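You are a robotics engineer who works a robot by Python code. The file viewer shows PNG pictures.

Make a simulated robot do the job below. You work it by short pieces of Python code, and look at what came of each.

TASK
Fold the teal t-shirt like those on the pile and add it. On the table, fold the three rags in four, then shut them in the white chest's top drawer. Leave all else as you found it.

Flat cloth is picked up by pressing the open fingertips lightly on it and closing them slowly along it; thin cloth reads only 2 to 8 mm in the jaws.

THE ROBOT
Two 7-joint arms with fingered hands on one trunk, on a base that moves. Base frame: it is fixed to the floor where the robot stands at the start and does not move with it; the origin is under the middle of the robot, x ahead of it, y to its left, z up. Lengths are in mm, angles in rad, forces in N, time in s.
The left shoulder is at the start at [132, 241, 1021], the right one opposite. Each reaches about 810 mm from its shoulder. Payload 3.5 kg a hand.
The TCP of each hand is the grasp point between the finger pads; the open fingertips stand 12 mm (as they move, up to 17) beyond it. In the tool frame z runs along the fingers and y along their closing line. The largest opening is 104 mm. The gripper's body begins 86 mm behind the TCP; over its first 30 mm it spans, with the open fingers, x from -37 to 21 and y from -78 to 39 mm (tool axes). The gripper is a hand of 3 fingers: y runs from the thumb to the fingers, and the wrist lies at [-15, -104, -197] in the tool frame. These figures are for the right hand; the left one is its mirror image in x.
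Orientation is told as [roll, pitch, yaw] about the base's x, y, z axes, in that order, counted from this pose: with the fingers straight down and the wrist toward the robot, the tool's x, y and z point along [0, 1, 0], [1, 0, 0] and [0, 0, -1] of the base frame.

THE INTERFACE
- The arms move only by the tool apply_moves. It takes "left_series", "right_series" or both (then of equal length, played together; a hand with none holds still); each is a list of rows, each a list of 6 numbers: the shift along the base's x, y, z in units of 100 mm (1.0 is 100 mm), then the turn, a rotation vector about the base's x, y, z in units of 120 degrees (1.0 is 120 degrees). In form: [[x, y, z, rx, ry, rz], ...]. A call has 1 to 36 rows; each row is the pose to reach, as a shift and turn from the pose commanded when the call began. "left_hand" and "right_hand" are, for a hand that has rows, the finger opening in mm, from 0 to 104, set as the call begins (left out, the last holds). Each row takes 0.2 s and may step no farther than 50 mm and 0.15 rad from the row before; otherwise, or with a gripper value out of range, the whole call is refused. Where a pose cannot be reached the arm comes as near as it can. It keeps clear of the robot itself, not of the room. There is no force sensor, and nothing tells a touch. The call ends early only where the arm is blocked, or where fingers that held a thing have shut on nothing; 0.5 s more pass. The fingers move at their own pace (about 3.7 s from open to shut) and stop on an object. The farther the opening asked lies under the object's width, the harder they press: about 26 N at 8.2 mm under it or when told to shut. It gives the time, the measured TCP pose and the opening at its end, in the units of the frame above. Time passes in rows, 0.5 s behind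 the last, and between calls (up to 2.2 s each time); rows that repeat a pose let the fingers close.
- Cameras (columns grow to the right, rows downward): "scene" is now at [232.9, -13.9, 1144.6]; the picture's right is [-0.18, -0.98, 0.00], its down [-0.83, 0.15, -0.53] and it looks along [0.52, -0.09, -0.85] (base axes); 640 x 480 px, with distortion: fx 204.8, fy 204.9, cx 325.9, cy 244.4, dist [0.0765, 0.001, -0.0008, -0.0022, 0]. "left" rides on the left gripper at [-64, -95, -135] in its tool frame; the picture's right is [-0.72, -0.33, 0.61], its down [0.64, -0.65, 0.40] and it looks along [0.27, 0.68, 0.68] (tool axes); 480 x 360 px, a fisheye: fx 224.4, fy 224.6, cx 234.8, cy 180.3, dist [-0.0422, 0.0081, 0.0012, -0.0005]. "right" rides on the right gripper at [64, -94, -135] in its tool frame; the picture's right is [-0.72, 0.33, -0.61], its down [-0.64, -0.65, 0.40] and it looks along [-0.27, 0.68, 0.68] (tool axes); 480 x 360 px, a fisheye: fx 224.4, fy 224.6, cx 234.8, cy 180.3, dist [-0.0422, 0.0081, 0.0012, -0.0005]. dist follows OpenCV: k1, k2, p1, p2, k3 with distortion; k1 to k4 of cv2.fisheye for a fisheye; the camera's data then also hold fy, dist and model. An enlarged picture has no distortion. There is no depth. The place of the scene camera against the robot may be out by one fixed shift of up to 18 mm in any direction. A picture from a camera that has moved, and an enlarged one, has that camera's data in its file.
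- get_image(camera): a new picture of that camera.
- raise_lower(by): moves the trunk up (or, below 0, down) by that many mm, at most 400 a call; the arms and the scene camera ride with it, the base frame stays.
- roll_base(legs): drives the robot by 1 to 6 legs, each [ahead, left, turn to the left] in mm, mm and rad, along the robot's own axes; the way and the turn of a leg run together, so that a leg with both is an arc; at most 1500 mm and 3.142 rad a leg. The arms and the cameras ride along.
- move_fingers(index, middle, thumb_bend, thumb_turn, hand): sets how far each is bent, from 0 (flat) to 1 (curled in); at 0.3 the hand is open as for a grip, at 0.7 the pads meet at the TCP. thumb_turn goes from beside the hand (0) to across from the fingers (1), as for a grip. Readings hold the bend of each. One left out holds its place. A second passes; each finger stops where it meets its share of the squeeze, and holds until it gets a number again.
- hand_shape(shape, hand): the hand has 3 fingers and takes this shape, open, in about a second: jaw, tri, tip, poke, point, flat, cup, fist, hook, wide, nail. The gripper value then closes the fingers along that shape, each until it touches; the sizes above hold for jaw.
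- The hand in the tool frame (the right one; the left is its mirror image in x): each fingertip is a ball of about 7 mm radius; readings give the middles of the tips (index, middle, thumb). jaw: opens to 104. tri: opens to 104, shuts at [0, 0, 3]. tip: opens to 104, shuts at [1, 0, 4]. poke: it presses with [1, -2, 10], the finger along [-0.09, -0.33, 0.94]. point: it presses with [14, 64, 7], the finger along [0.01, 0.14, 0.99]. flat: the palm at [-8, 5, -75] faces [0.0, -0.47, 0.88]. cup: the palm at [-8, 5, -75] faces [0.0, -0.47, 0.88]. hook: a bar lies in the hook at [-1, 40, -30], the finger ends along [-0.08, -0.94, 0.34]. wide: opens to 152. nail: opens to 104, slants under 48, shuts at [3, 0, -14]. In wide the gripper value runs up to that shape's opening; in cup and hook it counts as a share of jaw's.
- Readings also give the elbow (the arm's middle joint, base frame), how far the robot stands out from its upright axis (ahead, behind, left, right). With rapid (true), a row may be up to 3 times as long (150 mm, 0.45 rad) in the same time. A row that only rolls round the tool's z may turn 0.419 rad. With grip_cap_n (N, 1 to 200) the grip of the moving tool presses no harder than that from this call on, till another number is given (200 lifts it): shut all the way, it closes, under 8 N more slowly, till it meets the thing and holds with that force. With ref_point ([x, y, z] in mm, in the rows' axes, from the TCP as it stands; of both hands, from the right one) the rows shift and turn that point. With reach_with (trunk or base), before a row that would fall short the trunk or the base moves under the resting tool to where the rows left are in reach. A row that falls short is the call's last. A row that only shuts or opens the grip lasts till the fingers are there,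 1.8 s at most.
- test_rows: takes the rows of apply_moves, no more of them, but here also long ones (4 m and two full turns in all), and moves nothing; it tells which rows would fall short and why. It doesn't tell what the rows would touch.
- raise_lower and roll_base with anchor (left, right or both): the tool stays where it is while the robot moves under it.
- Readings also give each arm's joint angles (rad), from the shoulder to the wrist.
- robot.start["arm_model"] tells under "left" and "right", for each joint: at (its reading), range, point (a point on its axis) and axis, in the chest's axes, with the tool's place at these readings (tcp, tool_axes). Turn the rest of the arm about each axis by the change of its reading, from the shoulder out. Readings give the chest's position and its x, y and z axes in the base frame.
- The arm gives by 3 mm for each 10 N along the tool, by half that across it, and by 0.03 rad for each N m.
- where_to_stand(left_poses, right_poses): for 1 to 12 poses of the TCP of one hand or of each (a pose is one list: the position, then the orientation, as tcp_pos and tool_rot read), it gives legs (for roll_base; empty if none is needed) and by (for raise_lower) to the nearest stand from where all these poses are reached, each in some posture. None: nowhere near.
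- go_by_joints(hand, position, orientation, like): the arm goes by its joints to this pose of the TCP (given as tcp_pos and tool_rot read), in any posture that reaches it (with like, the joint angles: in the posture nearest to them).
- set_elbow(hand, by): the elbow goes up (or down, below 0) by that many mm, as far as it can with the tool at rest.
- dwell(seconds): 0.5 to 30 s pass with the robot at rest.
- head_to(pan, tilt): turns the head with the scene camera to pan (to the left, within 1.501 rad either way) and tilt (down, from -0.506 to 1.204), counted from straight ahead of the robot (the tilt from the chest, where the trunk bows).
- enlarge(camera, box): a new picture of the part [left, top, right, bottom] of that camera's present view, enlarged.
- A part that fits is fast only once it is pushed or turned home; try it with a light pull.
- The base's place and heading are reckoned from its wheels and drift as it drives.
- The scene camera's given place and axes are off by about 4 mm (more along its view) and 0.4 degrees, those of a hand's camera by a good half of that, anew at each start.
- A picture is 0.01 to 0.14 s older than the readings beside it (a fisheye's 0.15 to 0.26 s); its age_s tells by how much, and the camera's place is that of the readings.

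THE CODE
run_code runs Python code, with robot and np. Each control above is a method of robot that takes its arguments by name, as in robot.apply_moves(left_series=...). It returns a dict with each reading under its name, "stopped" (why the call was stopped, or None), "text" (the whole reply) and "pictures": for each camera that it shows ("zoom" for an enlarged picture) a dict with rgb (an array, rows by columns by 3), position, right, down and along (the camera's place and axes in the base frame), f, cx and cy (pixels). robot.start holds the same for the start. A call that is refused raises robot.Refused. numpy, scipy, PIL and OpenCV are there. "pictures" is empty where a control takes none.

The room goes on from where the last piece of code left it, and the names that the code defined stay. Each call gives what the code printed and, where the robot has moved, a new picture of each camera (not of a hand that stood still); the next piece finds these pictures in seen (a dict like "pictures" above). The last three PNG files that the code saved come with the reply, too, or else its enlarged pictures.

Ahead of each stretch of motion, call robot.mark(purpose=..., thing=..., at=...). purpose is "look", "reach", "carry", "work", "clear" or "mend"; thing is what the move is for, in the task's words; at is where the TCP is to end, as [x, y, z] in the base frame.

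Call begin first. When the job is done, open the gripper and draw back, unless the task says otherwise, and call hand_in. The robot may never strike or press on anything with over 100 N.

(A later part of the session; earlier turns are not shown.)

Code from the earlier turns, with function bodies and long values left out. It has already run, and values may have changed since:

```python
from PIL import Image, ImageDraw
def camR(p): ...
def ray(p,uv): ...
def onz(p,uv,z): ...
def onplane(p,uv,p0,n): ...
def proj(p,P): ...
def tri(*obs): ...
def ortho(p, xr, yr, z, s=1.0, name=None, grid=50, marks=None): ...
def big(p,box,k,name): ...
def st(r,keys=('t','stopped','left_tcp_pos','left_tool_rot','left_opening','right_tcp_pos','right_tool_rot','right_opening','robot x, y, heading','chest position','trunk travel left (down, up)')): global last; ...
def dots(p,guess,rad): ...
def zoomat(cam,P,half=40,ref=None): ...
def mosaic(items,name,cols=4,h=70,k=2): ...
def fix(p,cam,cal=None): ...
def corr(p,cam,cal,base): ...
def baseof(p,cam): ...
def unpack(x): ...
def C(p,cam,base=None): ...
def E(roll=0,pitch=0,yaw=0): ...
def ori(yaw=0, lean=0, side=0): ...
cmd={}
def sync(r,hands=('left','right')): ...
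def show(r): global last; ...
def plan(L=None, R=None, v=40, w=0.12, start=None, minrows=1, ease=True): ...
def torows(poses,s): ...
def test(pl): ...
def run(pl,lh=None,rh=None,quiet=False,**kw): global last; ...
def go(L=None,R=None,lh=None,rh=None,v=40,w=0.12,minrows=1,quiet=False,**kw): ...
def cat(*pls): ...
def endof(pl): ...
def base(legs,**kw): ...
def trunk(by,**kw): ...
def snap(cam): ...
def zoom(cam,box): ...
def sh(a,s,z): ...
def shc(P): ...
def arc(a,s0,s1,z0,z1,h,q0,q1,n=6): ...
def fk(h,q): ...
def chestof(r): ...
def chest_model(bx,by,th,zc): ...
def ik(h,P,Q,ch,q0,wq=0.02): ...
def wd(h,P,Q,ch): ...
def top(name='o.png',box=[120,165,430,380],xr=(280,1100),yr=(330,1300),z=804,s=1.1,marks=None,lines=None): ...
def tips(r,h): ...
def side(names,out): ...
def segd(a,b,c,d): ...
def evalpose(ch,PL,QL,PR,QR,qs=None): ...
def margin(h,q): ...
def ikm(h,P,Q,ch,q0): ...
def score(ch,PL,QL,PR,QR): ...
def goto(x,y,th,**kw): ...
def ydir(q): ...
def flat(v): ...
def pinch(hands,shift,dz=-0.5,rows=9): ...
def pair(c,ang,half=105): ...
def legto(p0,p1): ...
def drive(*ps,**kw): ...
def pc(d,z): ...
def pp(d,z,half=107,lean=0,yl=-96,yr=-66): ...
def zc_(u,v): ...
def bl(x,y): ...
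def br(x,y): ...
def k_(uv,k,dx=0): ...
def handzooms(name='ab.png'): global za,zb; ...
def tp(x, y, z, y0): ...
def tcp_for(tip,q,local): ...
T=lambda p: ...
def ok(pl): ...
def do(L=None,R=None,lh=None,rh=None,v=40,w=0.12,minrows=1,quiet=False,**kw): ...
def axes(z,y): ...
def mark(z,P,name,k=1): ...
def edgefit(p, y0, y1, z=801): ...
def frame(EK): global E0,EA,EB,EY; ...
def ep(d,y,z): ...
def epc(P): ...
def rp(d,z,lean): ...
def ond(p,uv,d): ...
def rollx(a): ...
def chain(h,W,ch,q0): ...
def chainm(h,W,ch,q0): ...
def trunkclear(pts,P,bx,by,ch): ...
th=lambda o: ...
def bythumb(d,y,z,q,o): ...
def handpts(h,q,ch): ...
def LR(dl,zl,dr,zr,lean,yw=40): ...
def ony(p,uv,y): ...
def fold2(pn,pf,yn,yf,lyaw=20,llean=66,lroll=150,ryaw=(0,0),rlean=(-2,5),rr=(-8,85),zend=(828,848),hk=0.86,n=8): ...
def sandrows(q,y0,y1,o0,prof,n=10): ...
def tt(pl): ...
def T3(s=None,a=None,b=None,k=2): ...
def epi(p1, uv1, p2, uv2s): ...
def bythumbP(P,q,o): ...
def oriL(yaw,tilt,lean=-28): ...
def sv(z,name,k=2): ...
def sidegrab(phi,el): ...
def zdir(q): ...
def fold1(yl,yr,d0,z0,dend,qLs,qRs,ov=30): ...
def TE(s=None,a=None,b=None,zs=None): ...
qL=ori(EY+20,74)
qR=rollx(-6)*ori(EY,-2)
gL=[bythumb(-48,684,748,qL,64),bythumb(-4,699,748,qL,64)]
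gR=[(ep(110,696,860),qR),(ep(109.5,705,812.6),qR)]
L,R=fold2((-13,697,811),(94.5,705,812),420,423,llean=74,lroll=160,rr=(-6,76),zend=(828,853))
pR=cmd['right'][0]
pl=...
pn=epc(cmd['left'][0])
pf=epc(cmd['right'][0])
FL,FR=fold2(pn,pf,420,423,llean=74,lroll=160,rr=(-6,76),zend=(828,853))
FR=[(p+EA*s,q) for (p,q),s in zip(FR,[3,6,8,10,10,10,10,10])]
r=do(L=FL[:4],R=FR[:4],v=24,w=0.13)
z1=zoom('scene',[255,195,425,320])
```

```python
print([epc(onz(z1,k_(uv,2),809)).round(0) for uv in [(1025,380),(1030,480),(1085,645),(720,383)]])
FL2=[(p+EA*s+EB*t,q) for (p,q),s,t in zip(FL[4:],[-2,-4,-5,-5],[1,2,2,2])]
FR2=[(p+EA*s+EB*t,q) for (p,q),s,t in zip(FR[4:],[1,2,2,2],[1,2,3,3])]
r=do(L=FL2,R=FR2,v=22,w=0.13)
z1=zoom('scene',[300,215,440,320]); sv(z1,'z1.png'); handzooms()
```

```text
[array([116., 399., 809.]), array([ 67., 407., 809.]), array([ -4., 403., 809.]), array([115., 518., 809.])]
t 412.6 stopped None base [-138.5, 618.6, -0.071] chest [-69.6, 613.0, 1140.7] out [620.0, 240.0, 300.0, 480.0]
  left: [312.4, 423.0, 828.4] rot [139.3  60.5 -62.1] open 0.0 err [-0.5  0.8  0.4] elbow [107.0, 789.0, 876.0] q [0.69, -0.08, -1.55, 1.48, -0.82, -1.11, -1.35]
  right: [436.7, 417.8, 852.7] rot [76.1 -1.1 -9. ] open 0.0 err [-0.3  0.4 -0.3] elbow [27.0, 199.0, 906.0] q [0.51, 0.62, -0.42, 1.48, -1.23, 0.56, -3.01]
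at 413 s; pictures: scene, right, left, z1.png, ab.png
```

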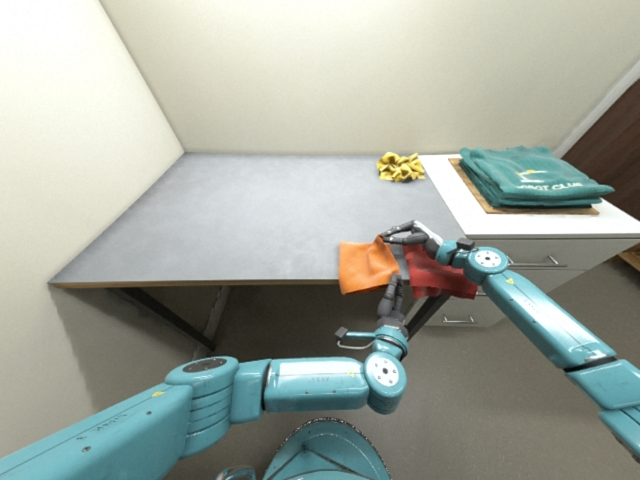

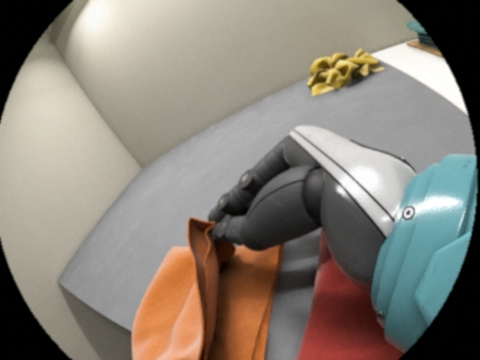

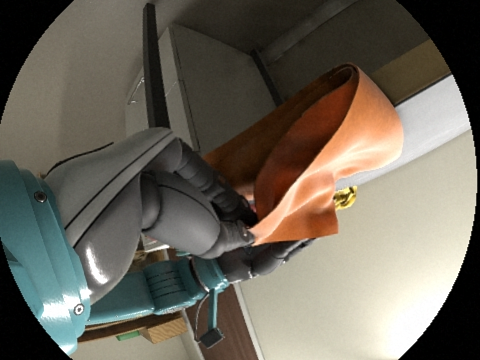

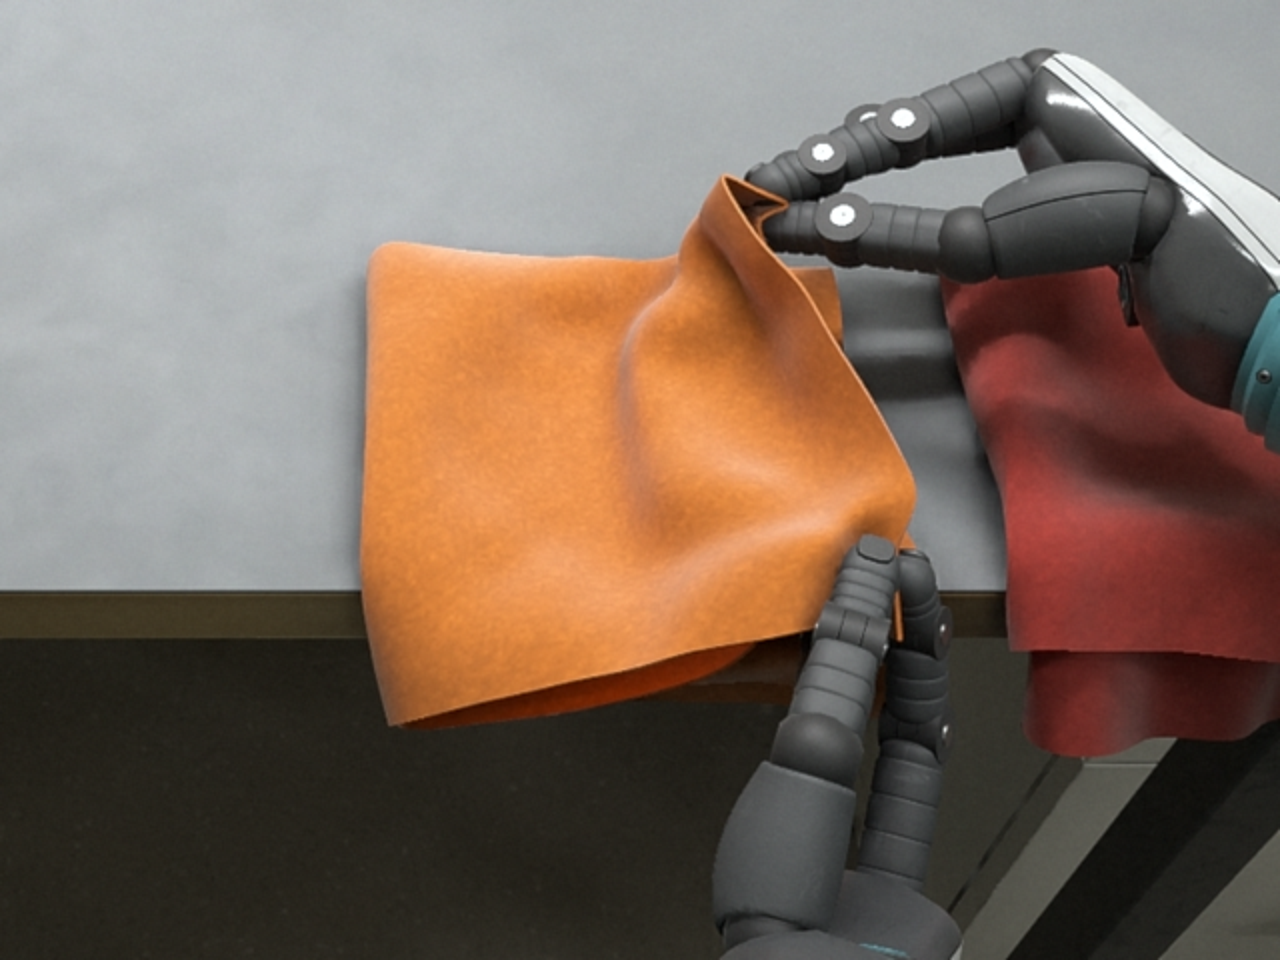

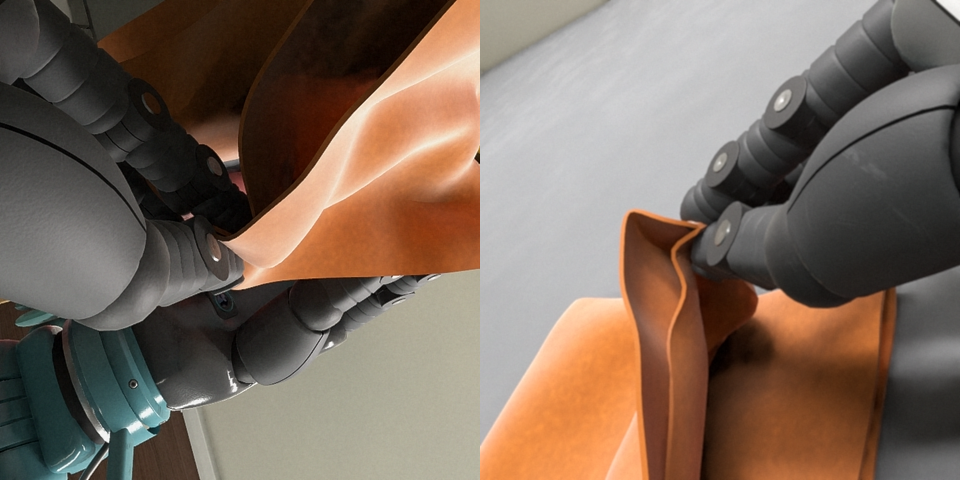

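```python
pL,qL=cmd['left']; pR,qR=cmd['right']
r=do(L=[(pL-EB*2+[0,0,-3],qL)],R=[(pR-EB*9+[0,0,-3],qR)],v=9,quiet=True)
pL,qL=cmd['left']; pR,qR=cmd['right']
L=[(pL+[0,0,2],qL),(pL-EA*10+[0,0,3],qL),(ep(-66,432,838),rollx(-10)*qL)]
R=[(pR+[0,0,-0.5],qR),(pR-EB*8+[0,0,2],qR),(ep(105,378,885),rollx(-12)*qR)]
robot.mark(purpose='clear',thing='orange rag',at=[float(x) for x in R[-1][0]])
r=do(L=L,R=R,lh=22,rh=28,v=[0.5,6,20],w=0.13)
z1=zoom('scene',[320,222,430,305]); sv(z1,'z1.png')
za=zoom('left',[220,40,440,260]); zb=zoom('right',[80,170,270,360]);Image.fromarray(za['rgb']).save('a.png');Image.fromarray(zb['rgb']).save('b.png');side(['a.png','b.png'],'ab.png')
```

```text
t 416.6 stopped None base [-138.5, 618.6, -0.071] chest [-69.4, 612.9, 1140.6] out [640.0, 240.0, 300.0, 520.0]
  left: [265.0, 436.6, 838.0] rot [130.1  51.7 -69.8] open 21.8 err [-0.3  1.   0. ] elbow [82.0, 806.0, 861.0] q [0.59, -0.03, -1.6, 1.61, -0.97, -1.15, -1.2]
  right: [432.1, 370.3, 885.6] rot [64.3 -2.2 -8.8] open 30.1 err [0.  0.7 0.6] elbow [22.0, 161.0, 937.0] q [0.54, 0.78, -0.37, 1.62, -1.51, 0.66, -2.73]
at 417 s; pictures: scene, right, left, z1.png, ab.png
```

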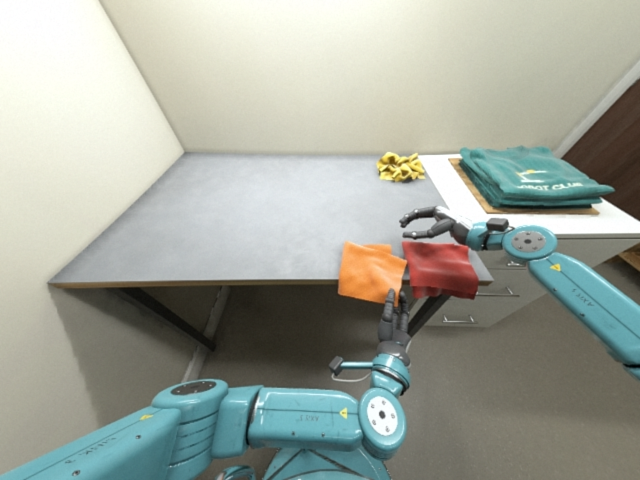

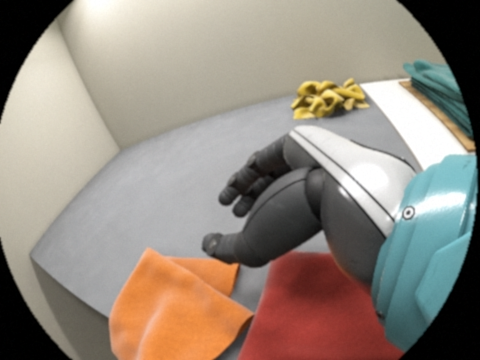

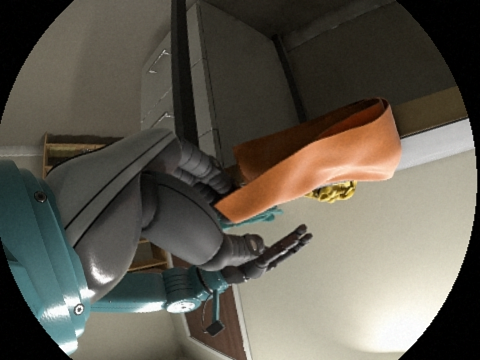

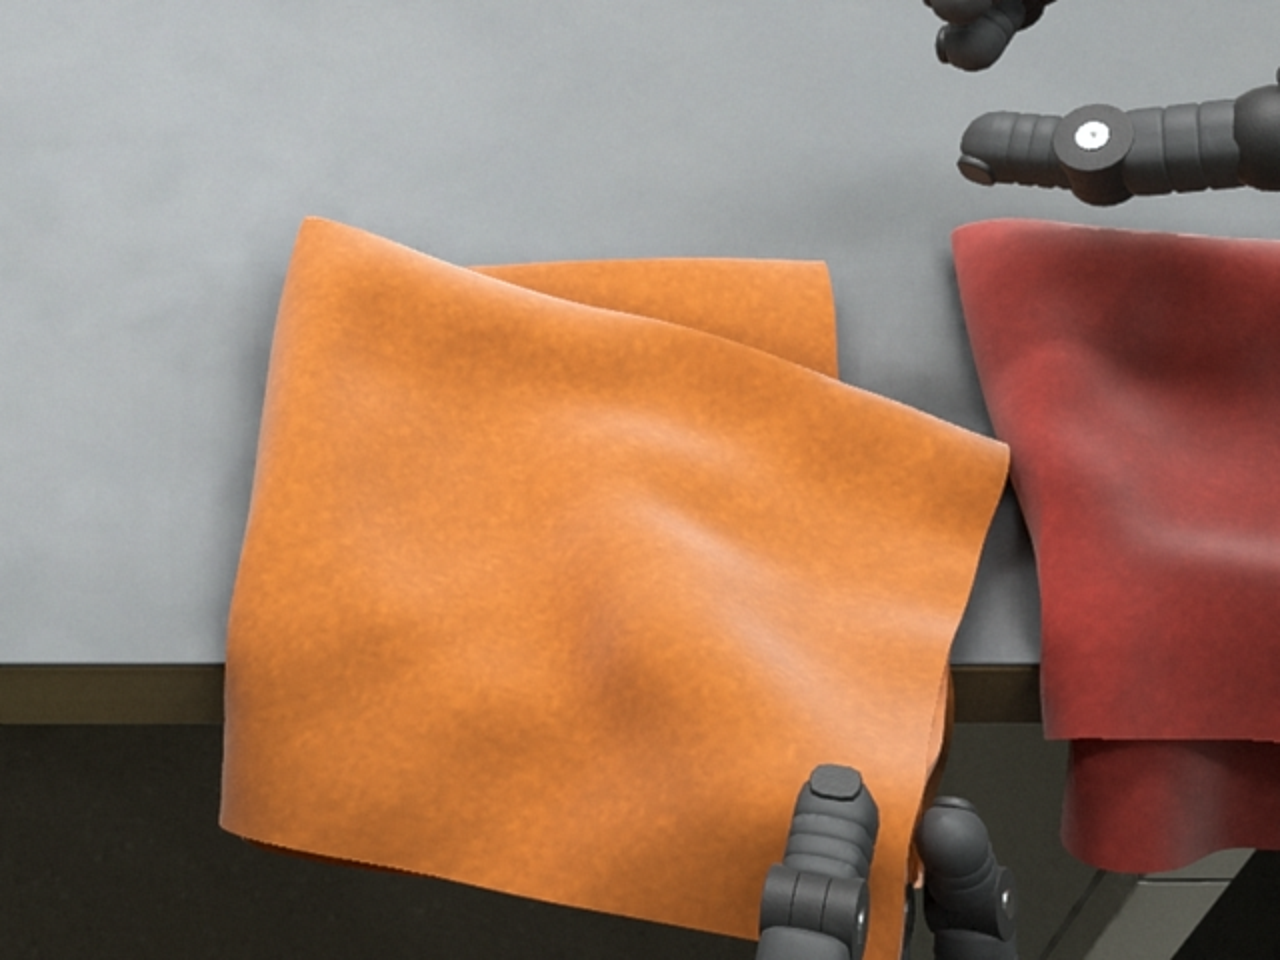

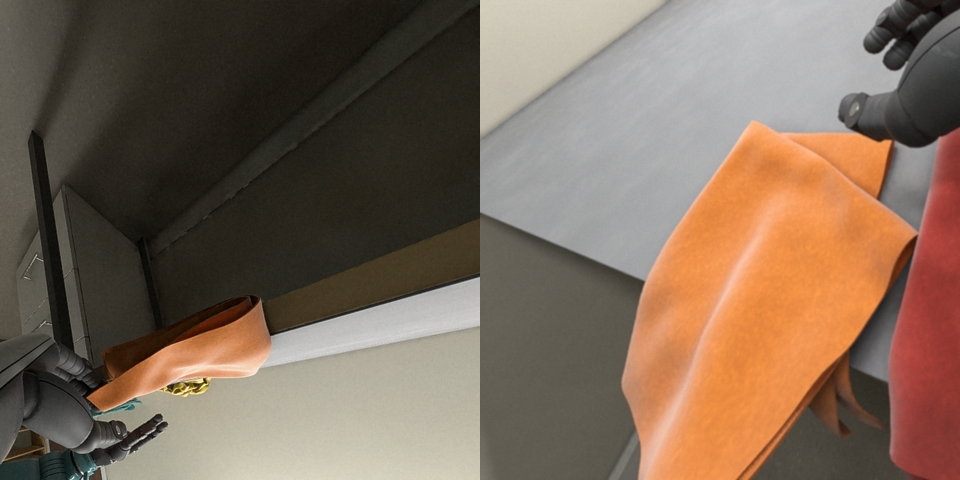

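```python
za=zoom('left',[175,150,305,280]); sv(za,'a.png')
z2=zoom('scene',[365,275,425,320]); sv(z2,'z2.png')
print([epc(t).round(1) for t in tips(last,'left')])
for uv,z in [((1008,447),815),((825,263),809),((310,218),820),((222,825),805),((760,942),830)]: print(epc(onz(z1,k_(uv,2),z)).round(0))
```

```text
[array([-56.3, 427. , 822.9]), array([-62. , 413.3, 830.9]), array([-68.3, 443.3, 854.1])]
[ 51. 370. 815.]
[114. 399. 809.]
[120. 532. 820.]
[-43. 560. 805.]
[-81. 457. 830.]
at 417 s; pictures: a.png, z2.png
```

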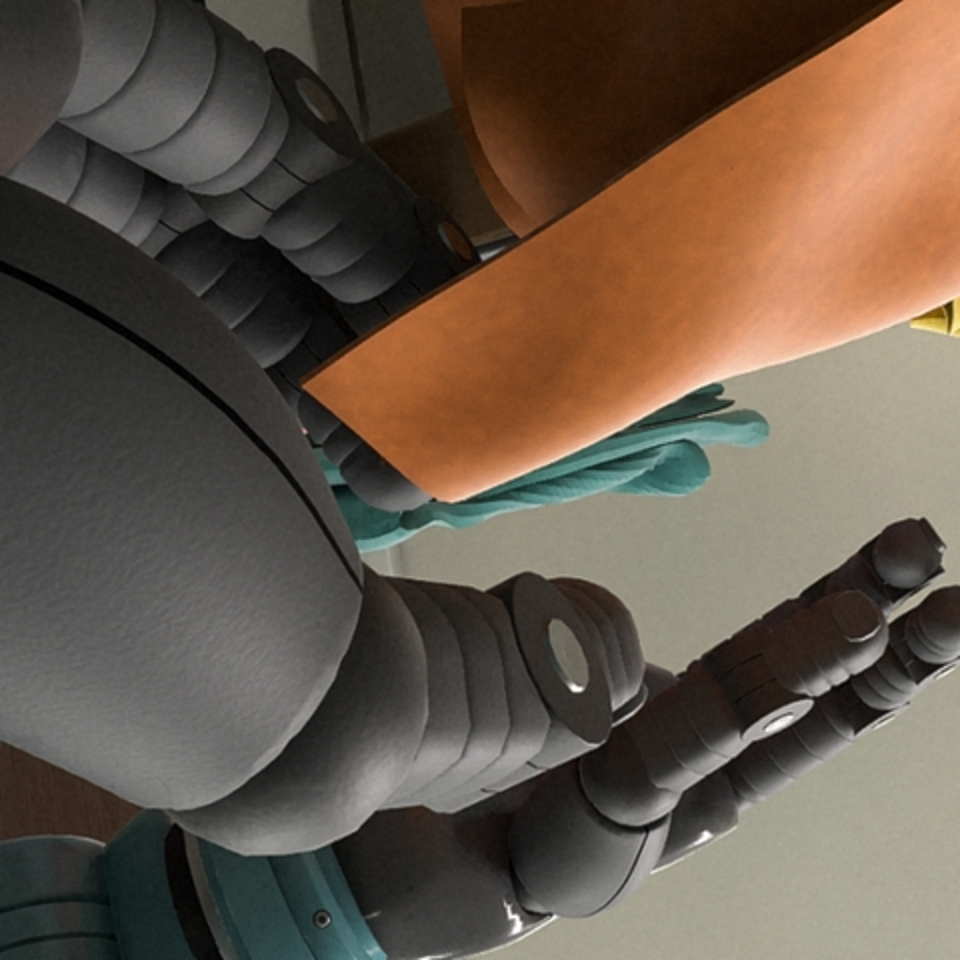

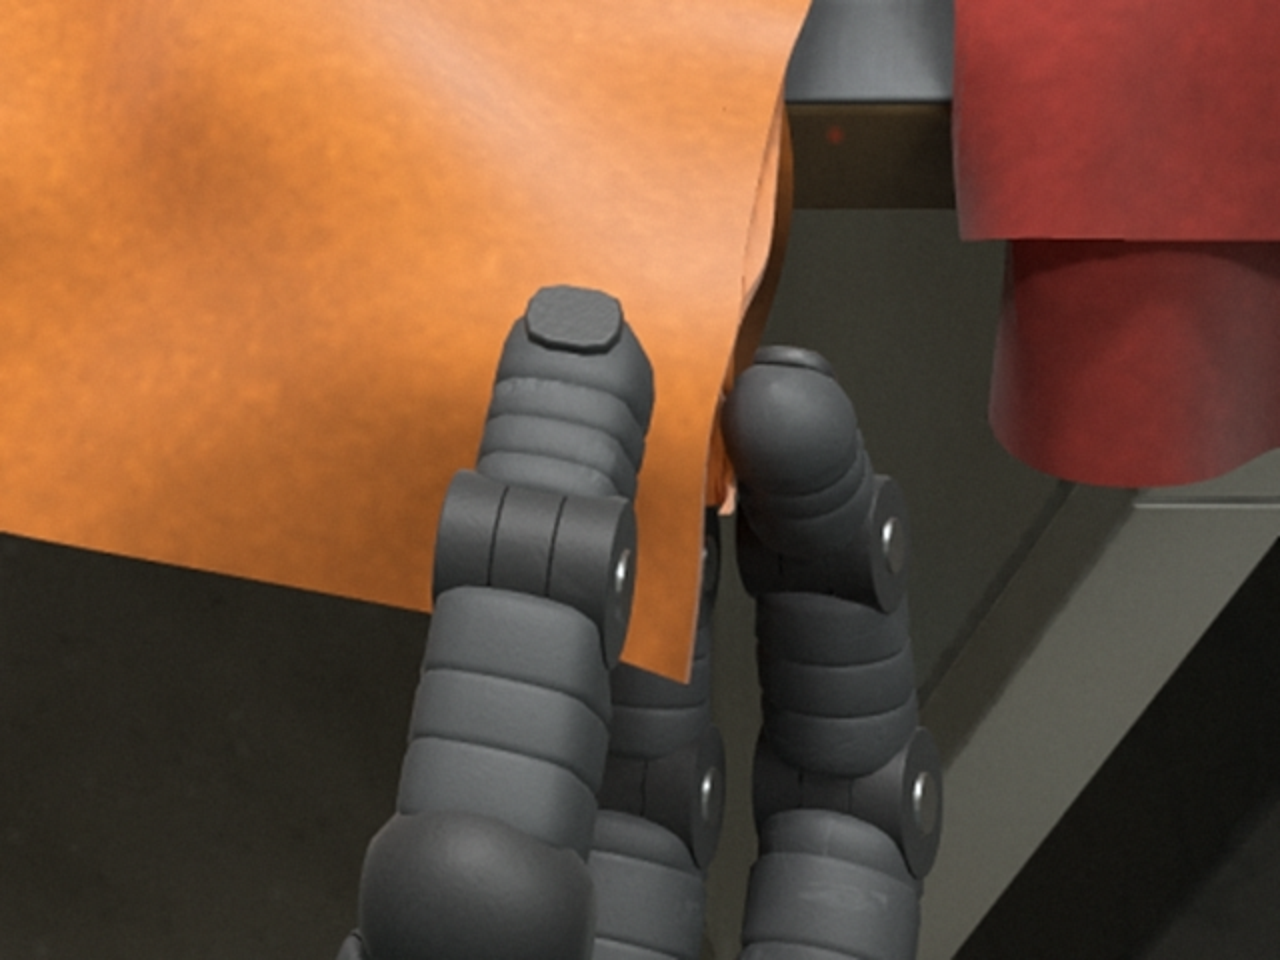

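```python
pL,qL=cmd['left']
robot.mark(purpose='mend',thing='orange rag',at=[float(x) for x in ep(-12,418,828)])
r=do(L=[(pL+0.7*10*ydir(qL),qL)],lh=0,minrows=4,quiet=True)
r=do(L=[(ep(-40,424,834),rollx(4)*qL),(ep(-12,416,828),rollx(8)*qL)],v=10)
z1=zoom('scene',[320,222,430,305]); sv(z1,'z1.png')
```

```text
t 419.7 stopped None base [-138.5, 618.6, -0.071] chest [-69.5, 612.9, 1140.6] out [640.0, 240.0, 300.0, 520.0]
  left: [317.7, 416.4, 828.7] rot [137.1  58.7 -63.9] open 0.0 err [-0.4  0.6  0.7] elbow [105.0, 783.0, 876.0] q [0.68, -0.1, -1.53, 1.44, -0.84, -1.08, -1.3]
  right: [432.2, 370.2, 885.1] rot [64.3 -2.2 -8.8] open 30.1 err [0.1 0.6 0.1] elbow [22.0, 162.0, 937.0] q [0.54, 0.77, -0.37, 1.62, -1.51, 0.66, -2.74]
at 420 s; pictures: scene, left, z1.png
```

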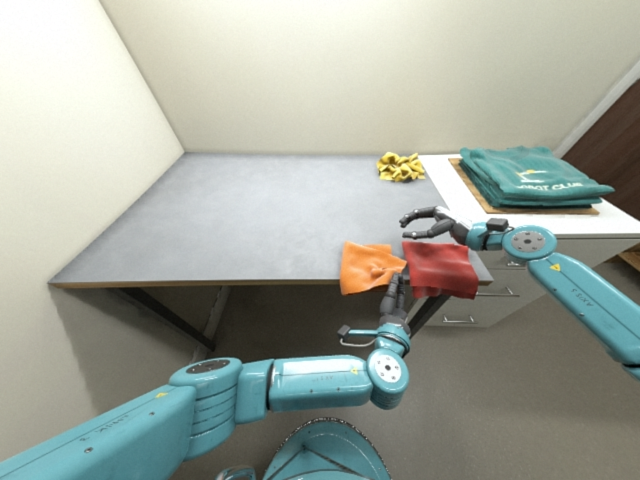

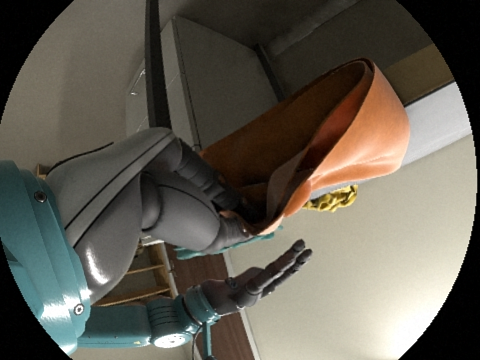

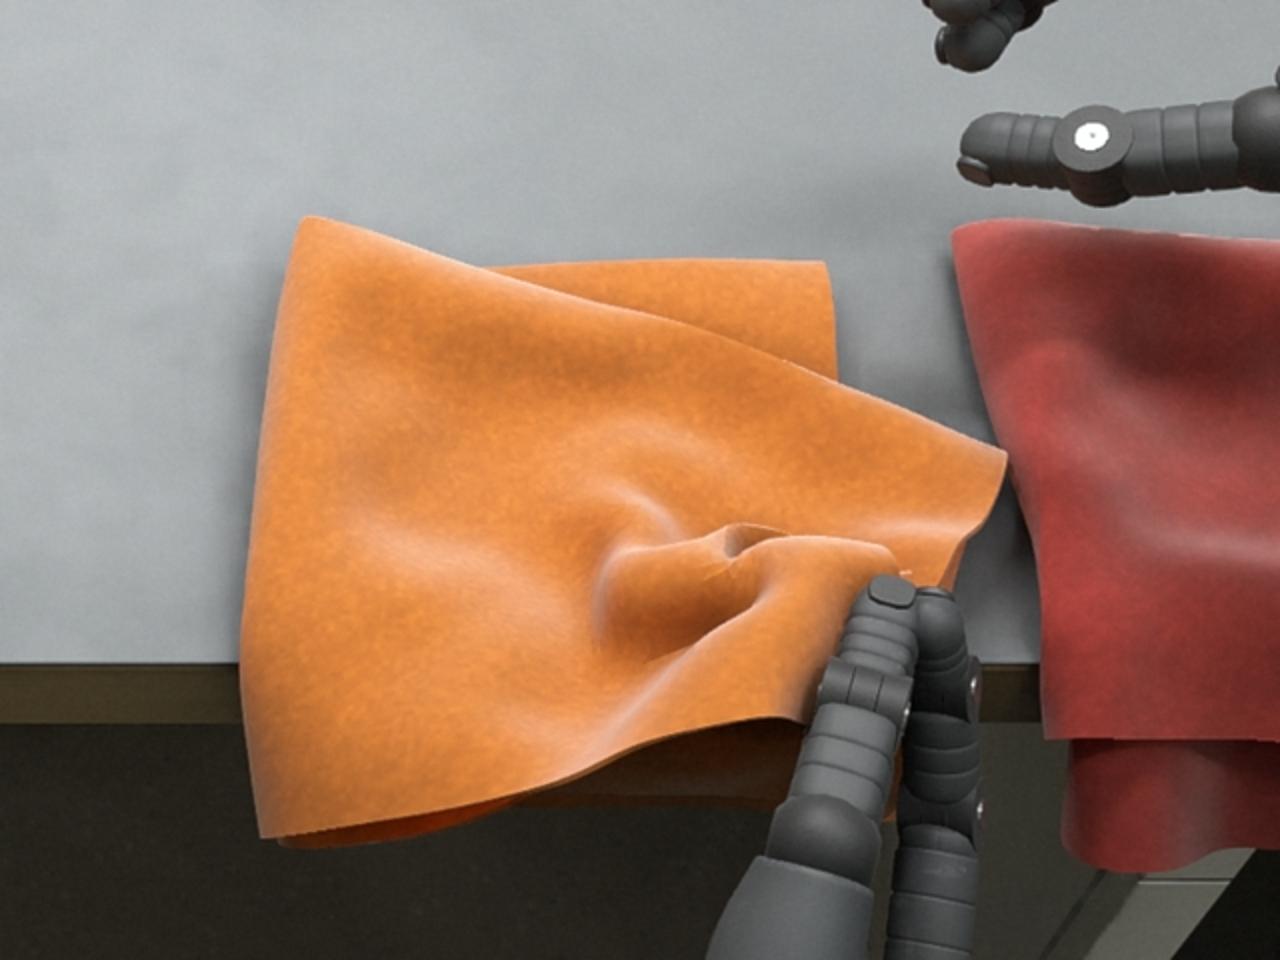

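```python
zb=zoom('right',[170,240,290,360]); sv(zb,'b.png'); z2=zoom('scene',[372,238,424,277]); sv(z2,'z2.png')
```

```text
at 420 s; pictures: b.png, z2.png
```

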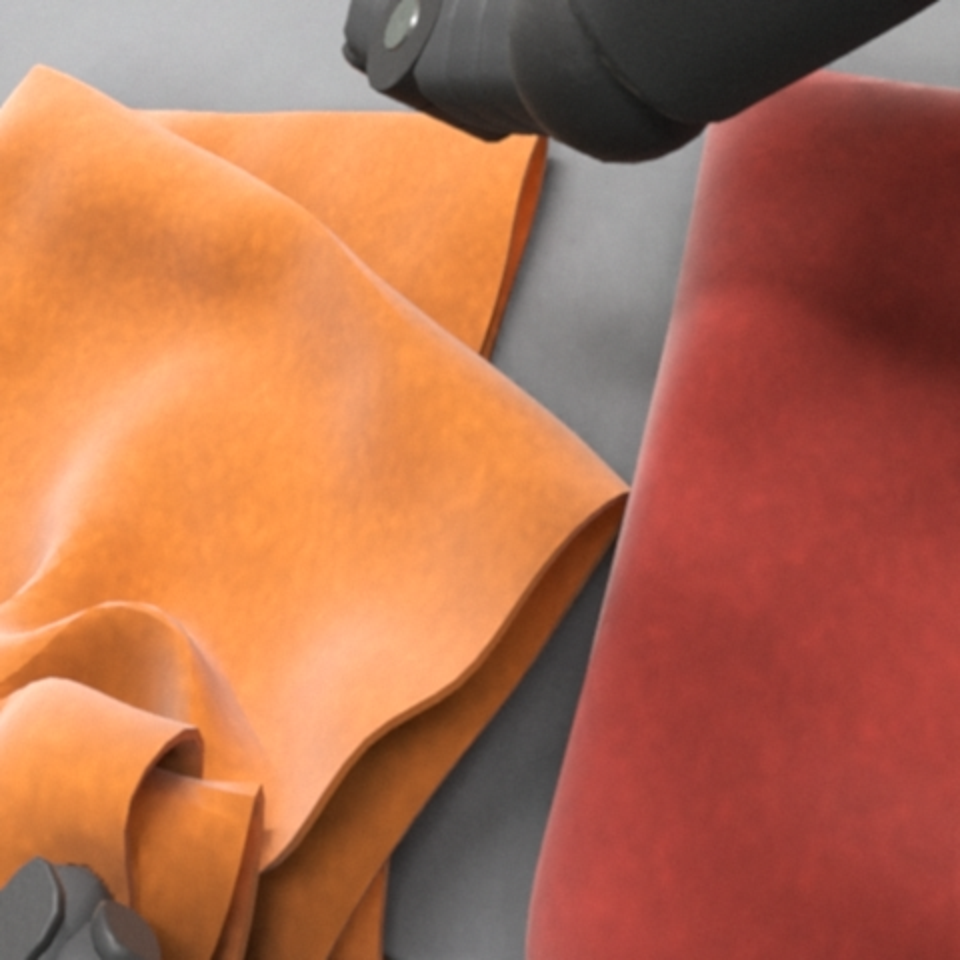

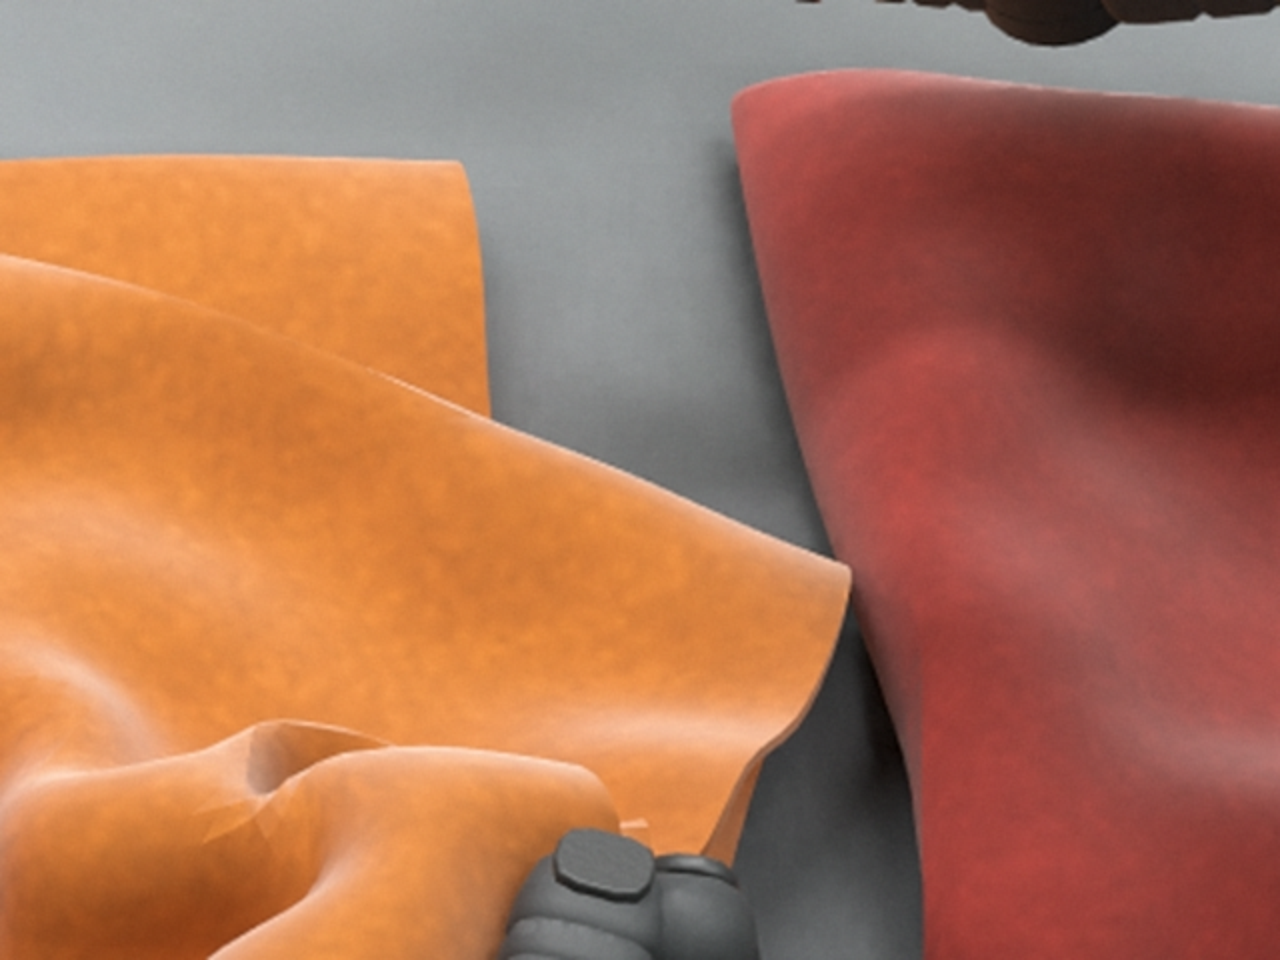

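```python
TE((850,568),None,(629,490),zs=z2); TE((490,418),None,(480,355),zs=z2); TE((462,162),None,(545,138),zs=z2); TE((760,758),None,(385,725),zs=z2)
def epiE(p1,uv1,p2,uv2s):
    U=np.array(uv2s,float); t=np.linspace(0,len(U)-1,200); UU=np.c_[np.interp(t,range(len(U)),U[:,0]),np.interp(t,range(len(U)),U[:,1])]
    best=min((tri((p1,k_(uv1,2)),(p2,k_(u,2))) for u in UU),key=lambda x:x[1].sum()); print(uv1,epc(best[0]).round(1),best[1].round(1))
for uv in [(700,505),(600,462),(300,342)]: epiE(z2,uv,zb,[(629,490),(550,412),(480,355),(380,278),(300,205),(130,110)])
print([epc(onz(zb,k_(uv,2),812)).round(0) for uv in [(670,320),(629,490),(590,660)]],[epc(onz(z2,k_(uv,2),812)).round(0) for uv in [(790,400),(840,570)]])
```

```text
[ 54.7 367.2 807.1] [0.1 0.1]
[ 74.8 401.9 804.4] [3.2 3.2]
[114.4 398.4 806.7] [1.4 1.4]
[ 19.3 389.7 820.7] [0.3 0.3]
(700, 505) [ 63.1 382.5 808. ] [0. 0.]
(600, 462) [ 67.9 393.3 809.9] [0.1 0.1]
(300, 342) [ 82.  425.9 814.2] [0. 0.]
[array([ 78., 363., 812.]), array([ 53., 365., 812.]), array([ 33., 367., 812.])] [array([ 75., 370., 812.]), array([ 51., 371., 812.])]
at 420 s; pictures: none, as the robot has not moved
```

```python
qR=rollx(-4)*ori(EY,-2)
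R=[(ep(75,384,880),rollx(25)*ori(EY,0)),(ep(57,388,845),qR),(ep(56.5,388.5,812.8),qR)]
robot.mark(purpose='mend',thing='orange rag',at=[float(x) for x in R[-1][0]])
r=do(R=R,rh=30,v=[25,20,11],w=0.14)
zb=zoom('right',[150,150,290,290]); sv(zb,'b.png'); z2=zoom('scene',[368,232,428,277]); sv(z2,'z2.png')
print([epc(t).round(1) for t in tips(r,'right')])
```

```text
t 422.8 stopped None base [-138.5, 618.6, -0.071] chest [-69.5, 612.9, 1140.4] out [600.0, 240.0, 300.0, 490.0]
  left: [317.6, 416.7, 828.6] rot [137.   58.7 -64. ] open 0.0 err [-0.5  0.9  0.6] elbow [105.0, 783.0, 876.0] q [0.68, -0.1, -1.53, 1.44, -0.84, -1.08, -1.31]
  right: [384.1, 383.8, 813.5] rot [-3.8  1.9 -4.4] open 31.7 err [-0.4  0.3  0.7] elbow [103.0, 183.0, 971.0] q [0.95, 0.7, -0.97, 1.95, -2.66, 1.49, -2.19]
[array([ 77.3, 394.5, 808.5]), array([ 77.7, 377.3, 809.9]), array([ 33. , 387.9, 811.1])]
at 423 s; pictures: scene, right, b.png, z2.png
```

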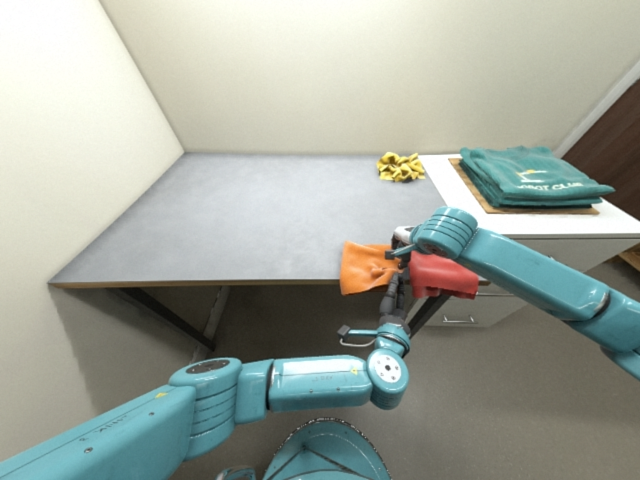

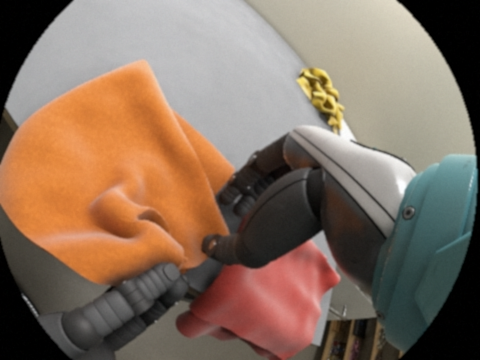

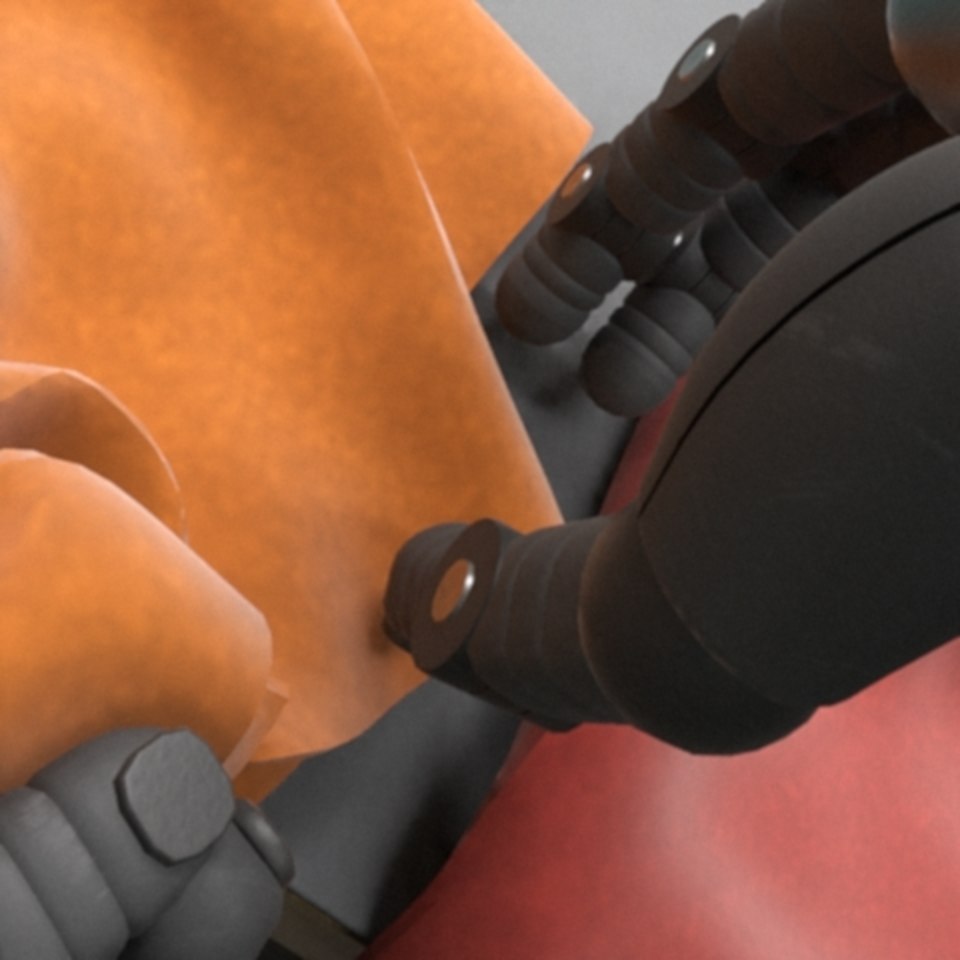

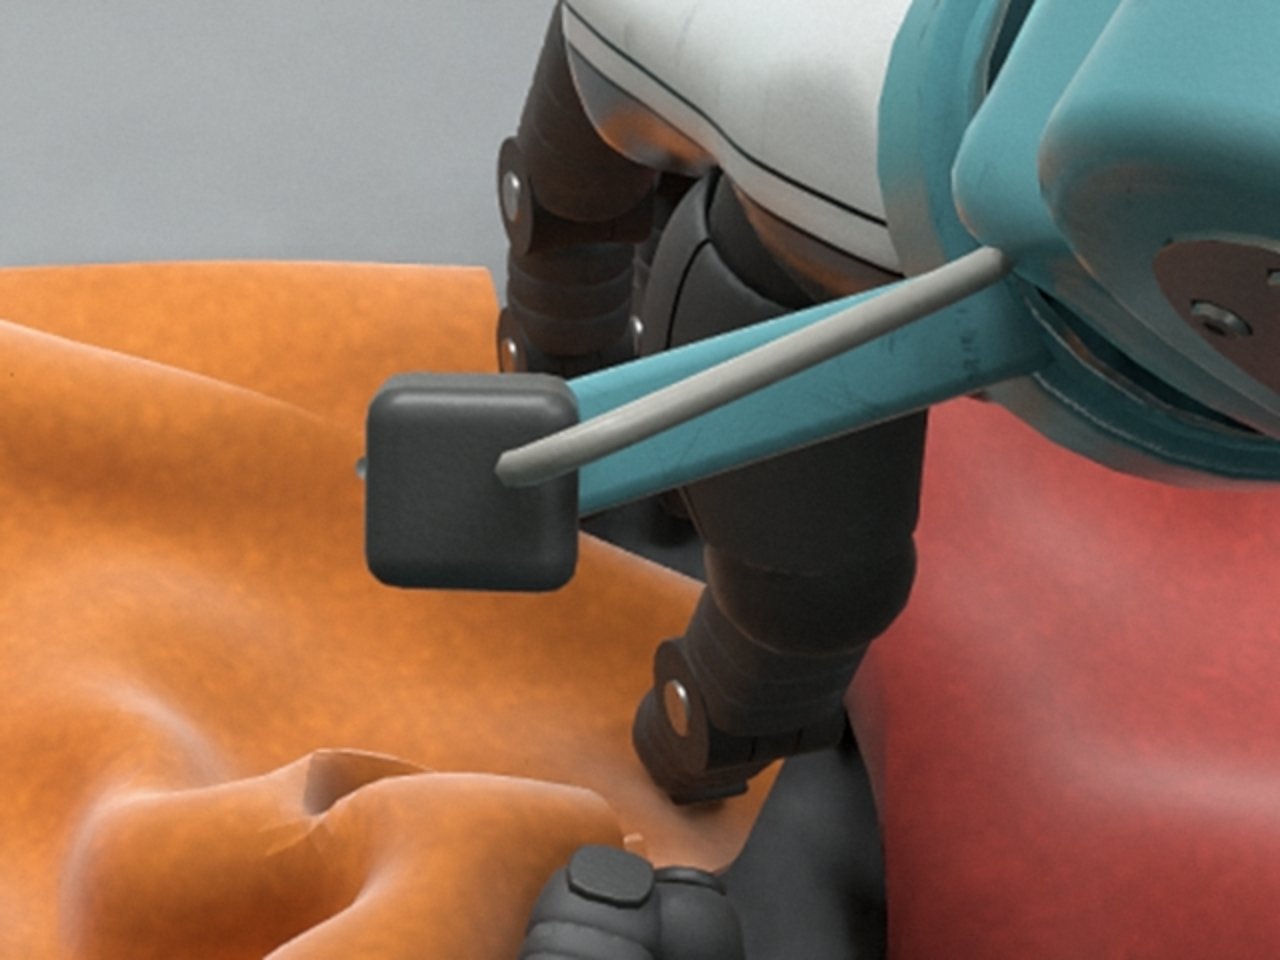

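```python
pR=cmd['right'][0]
pl={'right':[(pR-EA*min(15,14*t)+[0,0,-0.9],qR) for t in np.arange(1,8)*0.2]}; ok(pl); r=run(pl,rh=0,quiet=True); print(r['right_fingertips'])
qL0=ori(EY+20,74)
L=[(ep(-14,425,845),rollx(152)*qL0),(ep(-16,470,905),rollx(120)*qL0),(ep(-16,555,938),rollx(85)*qL0),(ep(-16,625,915),rollx(55)*qL0)]
R=[(ep(62,405,842),rollx(-6)*ori(EY,0)),(ep(94,468,905),rollx(-15)*ori(EY,0)),(ep(99,555,938),rollx(-25)*ori(EY,2)),(ep(99,628,915),rollx(-30)*ori(EY,4))]
r=do(L=L,R=R,v=[14,22,24,22],w=0.14)
z1=zoom('scene',[255,195,425,320]); sv(z1,'z1.png')
```

```text
[[6.4, 4.2, 4.5], [-11.1, 4.8, 6.2], [-0.6, -12.1, 3.5]]
t 428.4 stopped None base [-138.5, 618.6, -0.071] chest [-69.6, 612.9, 1140.8] out [620.0, 240.0, 370.0, 300.0]
  left: [328.2, 625.6, 915.2] rot [ 98.4 -38.9 -74.8] open 0.0 err [-0.7  1.   0.2] elbow [70.0, 919.0, 860.0] q [0.51, 0.34, -1.36, 1.86, -1.69, -1.27, 0.66]
  right: [443.3, 619.7, 915.2] rot [-29.8  -3.6  -2. ] open 0.0 err [-0.5  0.3  0.2] elbow [225.0, 452.0, 1118.0] q [1.7, -0.24, -1.68, 1.11, -2.4, 1.72, -2.0]
at 429 s; pictures: scene, right, left, z1.png
```

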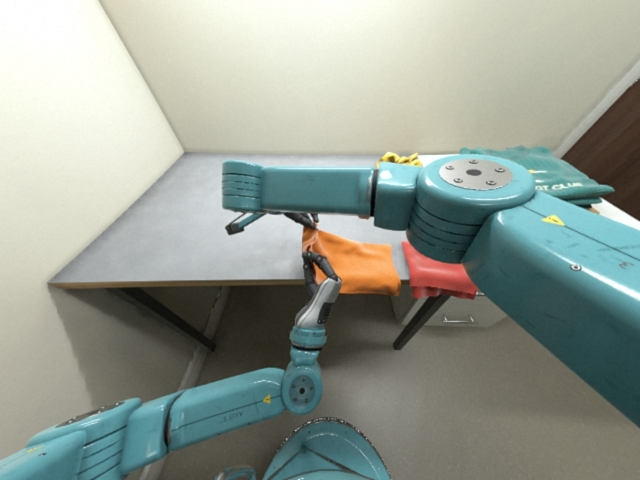

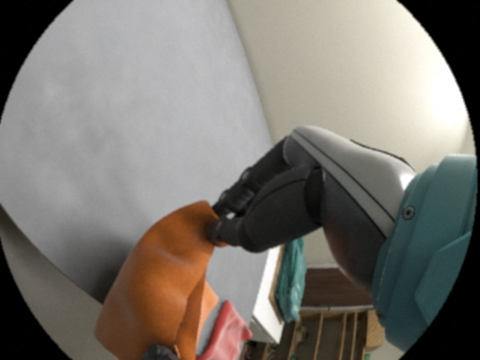

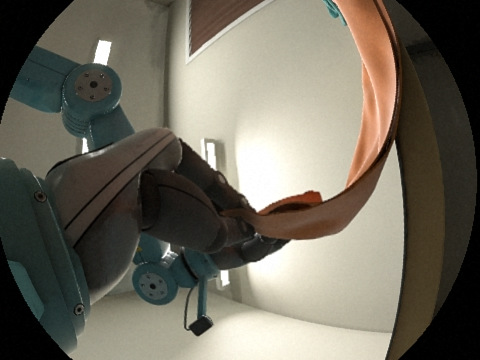

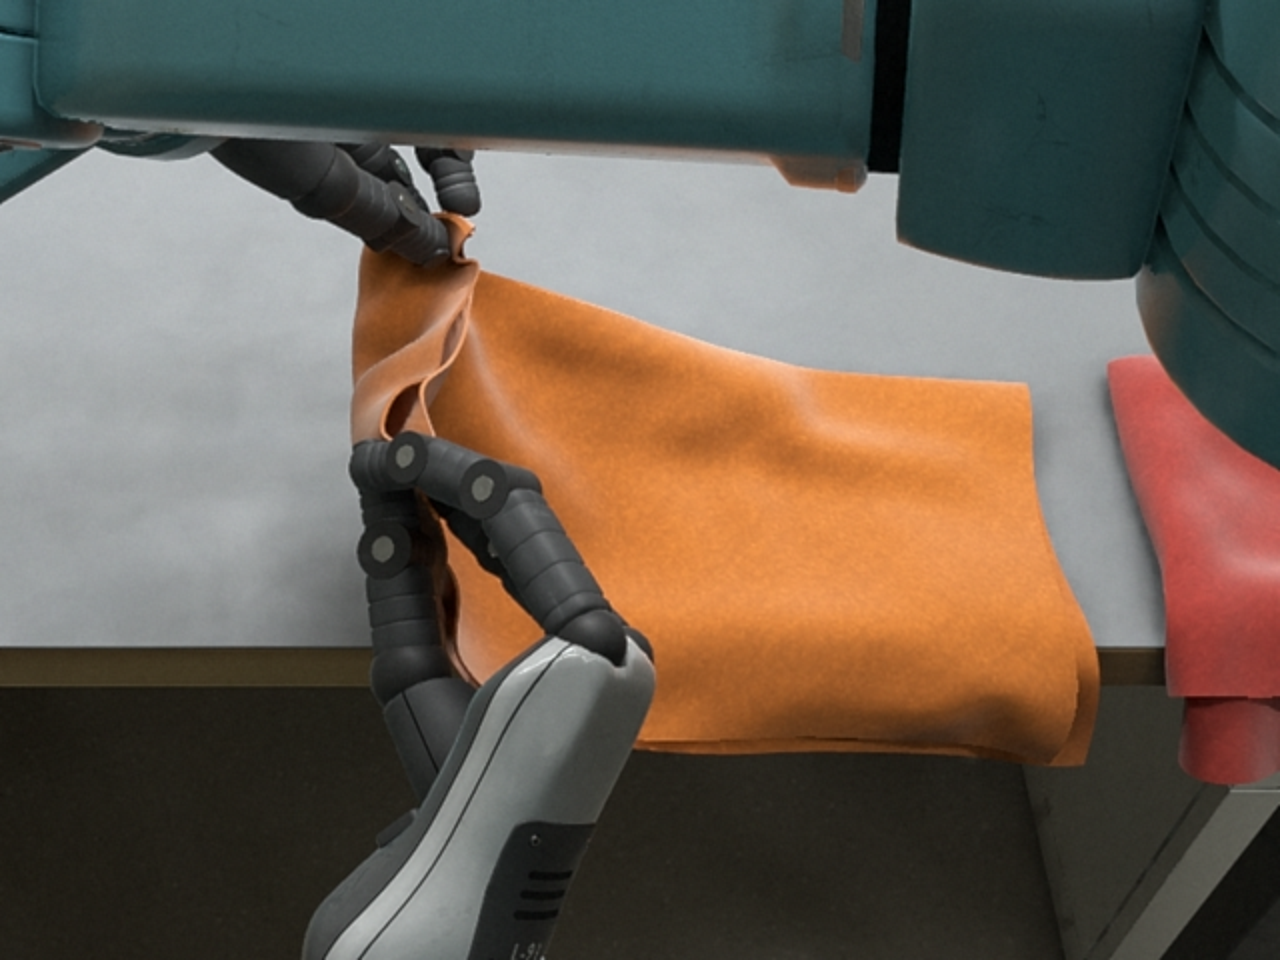

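```python
L=[(ep(-16,605,905),rollx(65)*qL0),(ep(-16,545,922),rollx(95)*qL0),(ep(-17,468,890),rollx(130)*qL0),(ep(-18,422,828),rollx(158)*qL0)]
R=[(ep(100,612,893),rollx(-28)*ori(EY,4)),(ep(101,545,912),rollx(-20)*ori(EY,2)),(ep(101,470,882),rollx(-6)*ori(EY,0)),(ep(101,424,826),rollx(8)*ori(EY,0))]
robot.mark(purpose='work',thing='orange rag',at=[float(x) for x in R[-1][0]])
r=do(L=L,R=R,v=[14,22,22,18],w=0.14)
z1=zoom('scene',[320,222,430,305]); sv(z1,'z1.png')
b=C(snap('right'),'right'); sv(b,'b.png')
```

```text
t 432.2 stopped None base [-138.5, 618.6, -0.071] chest [-69.2, 613.0, 1139.8] out [620.0, 240.0, 300.0, 490.0]
  left: [311.9, 422.6, 828.5] rot [137.4  58.7 -63.8] open 0.0 err [-0.6  0.4  0.5] elbow [100.0, 790.0, 871.0] q [0.66, -0.08, -1.52, 1.48, -0.86, -1.08, -1.33]
  right: [431.1, 416.1, 825.9] rot [ 7.9 -0.2 -4. ] open 0.0 err [-0.3  0.3 -0.1] elbow [146.0, 169.0, 1061.0] q [1.44, 0.76, -1.53, 1.8, -2.41, 1.05, -1.86]
at 433 s; pictures: scene, right, left, z1.png, b.png
```

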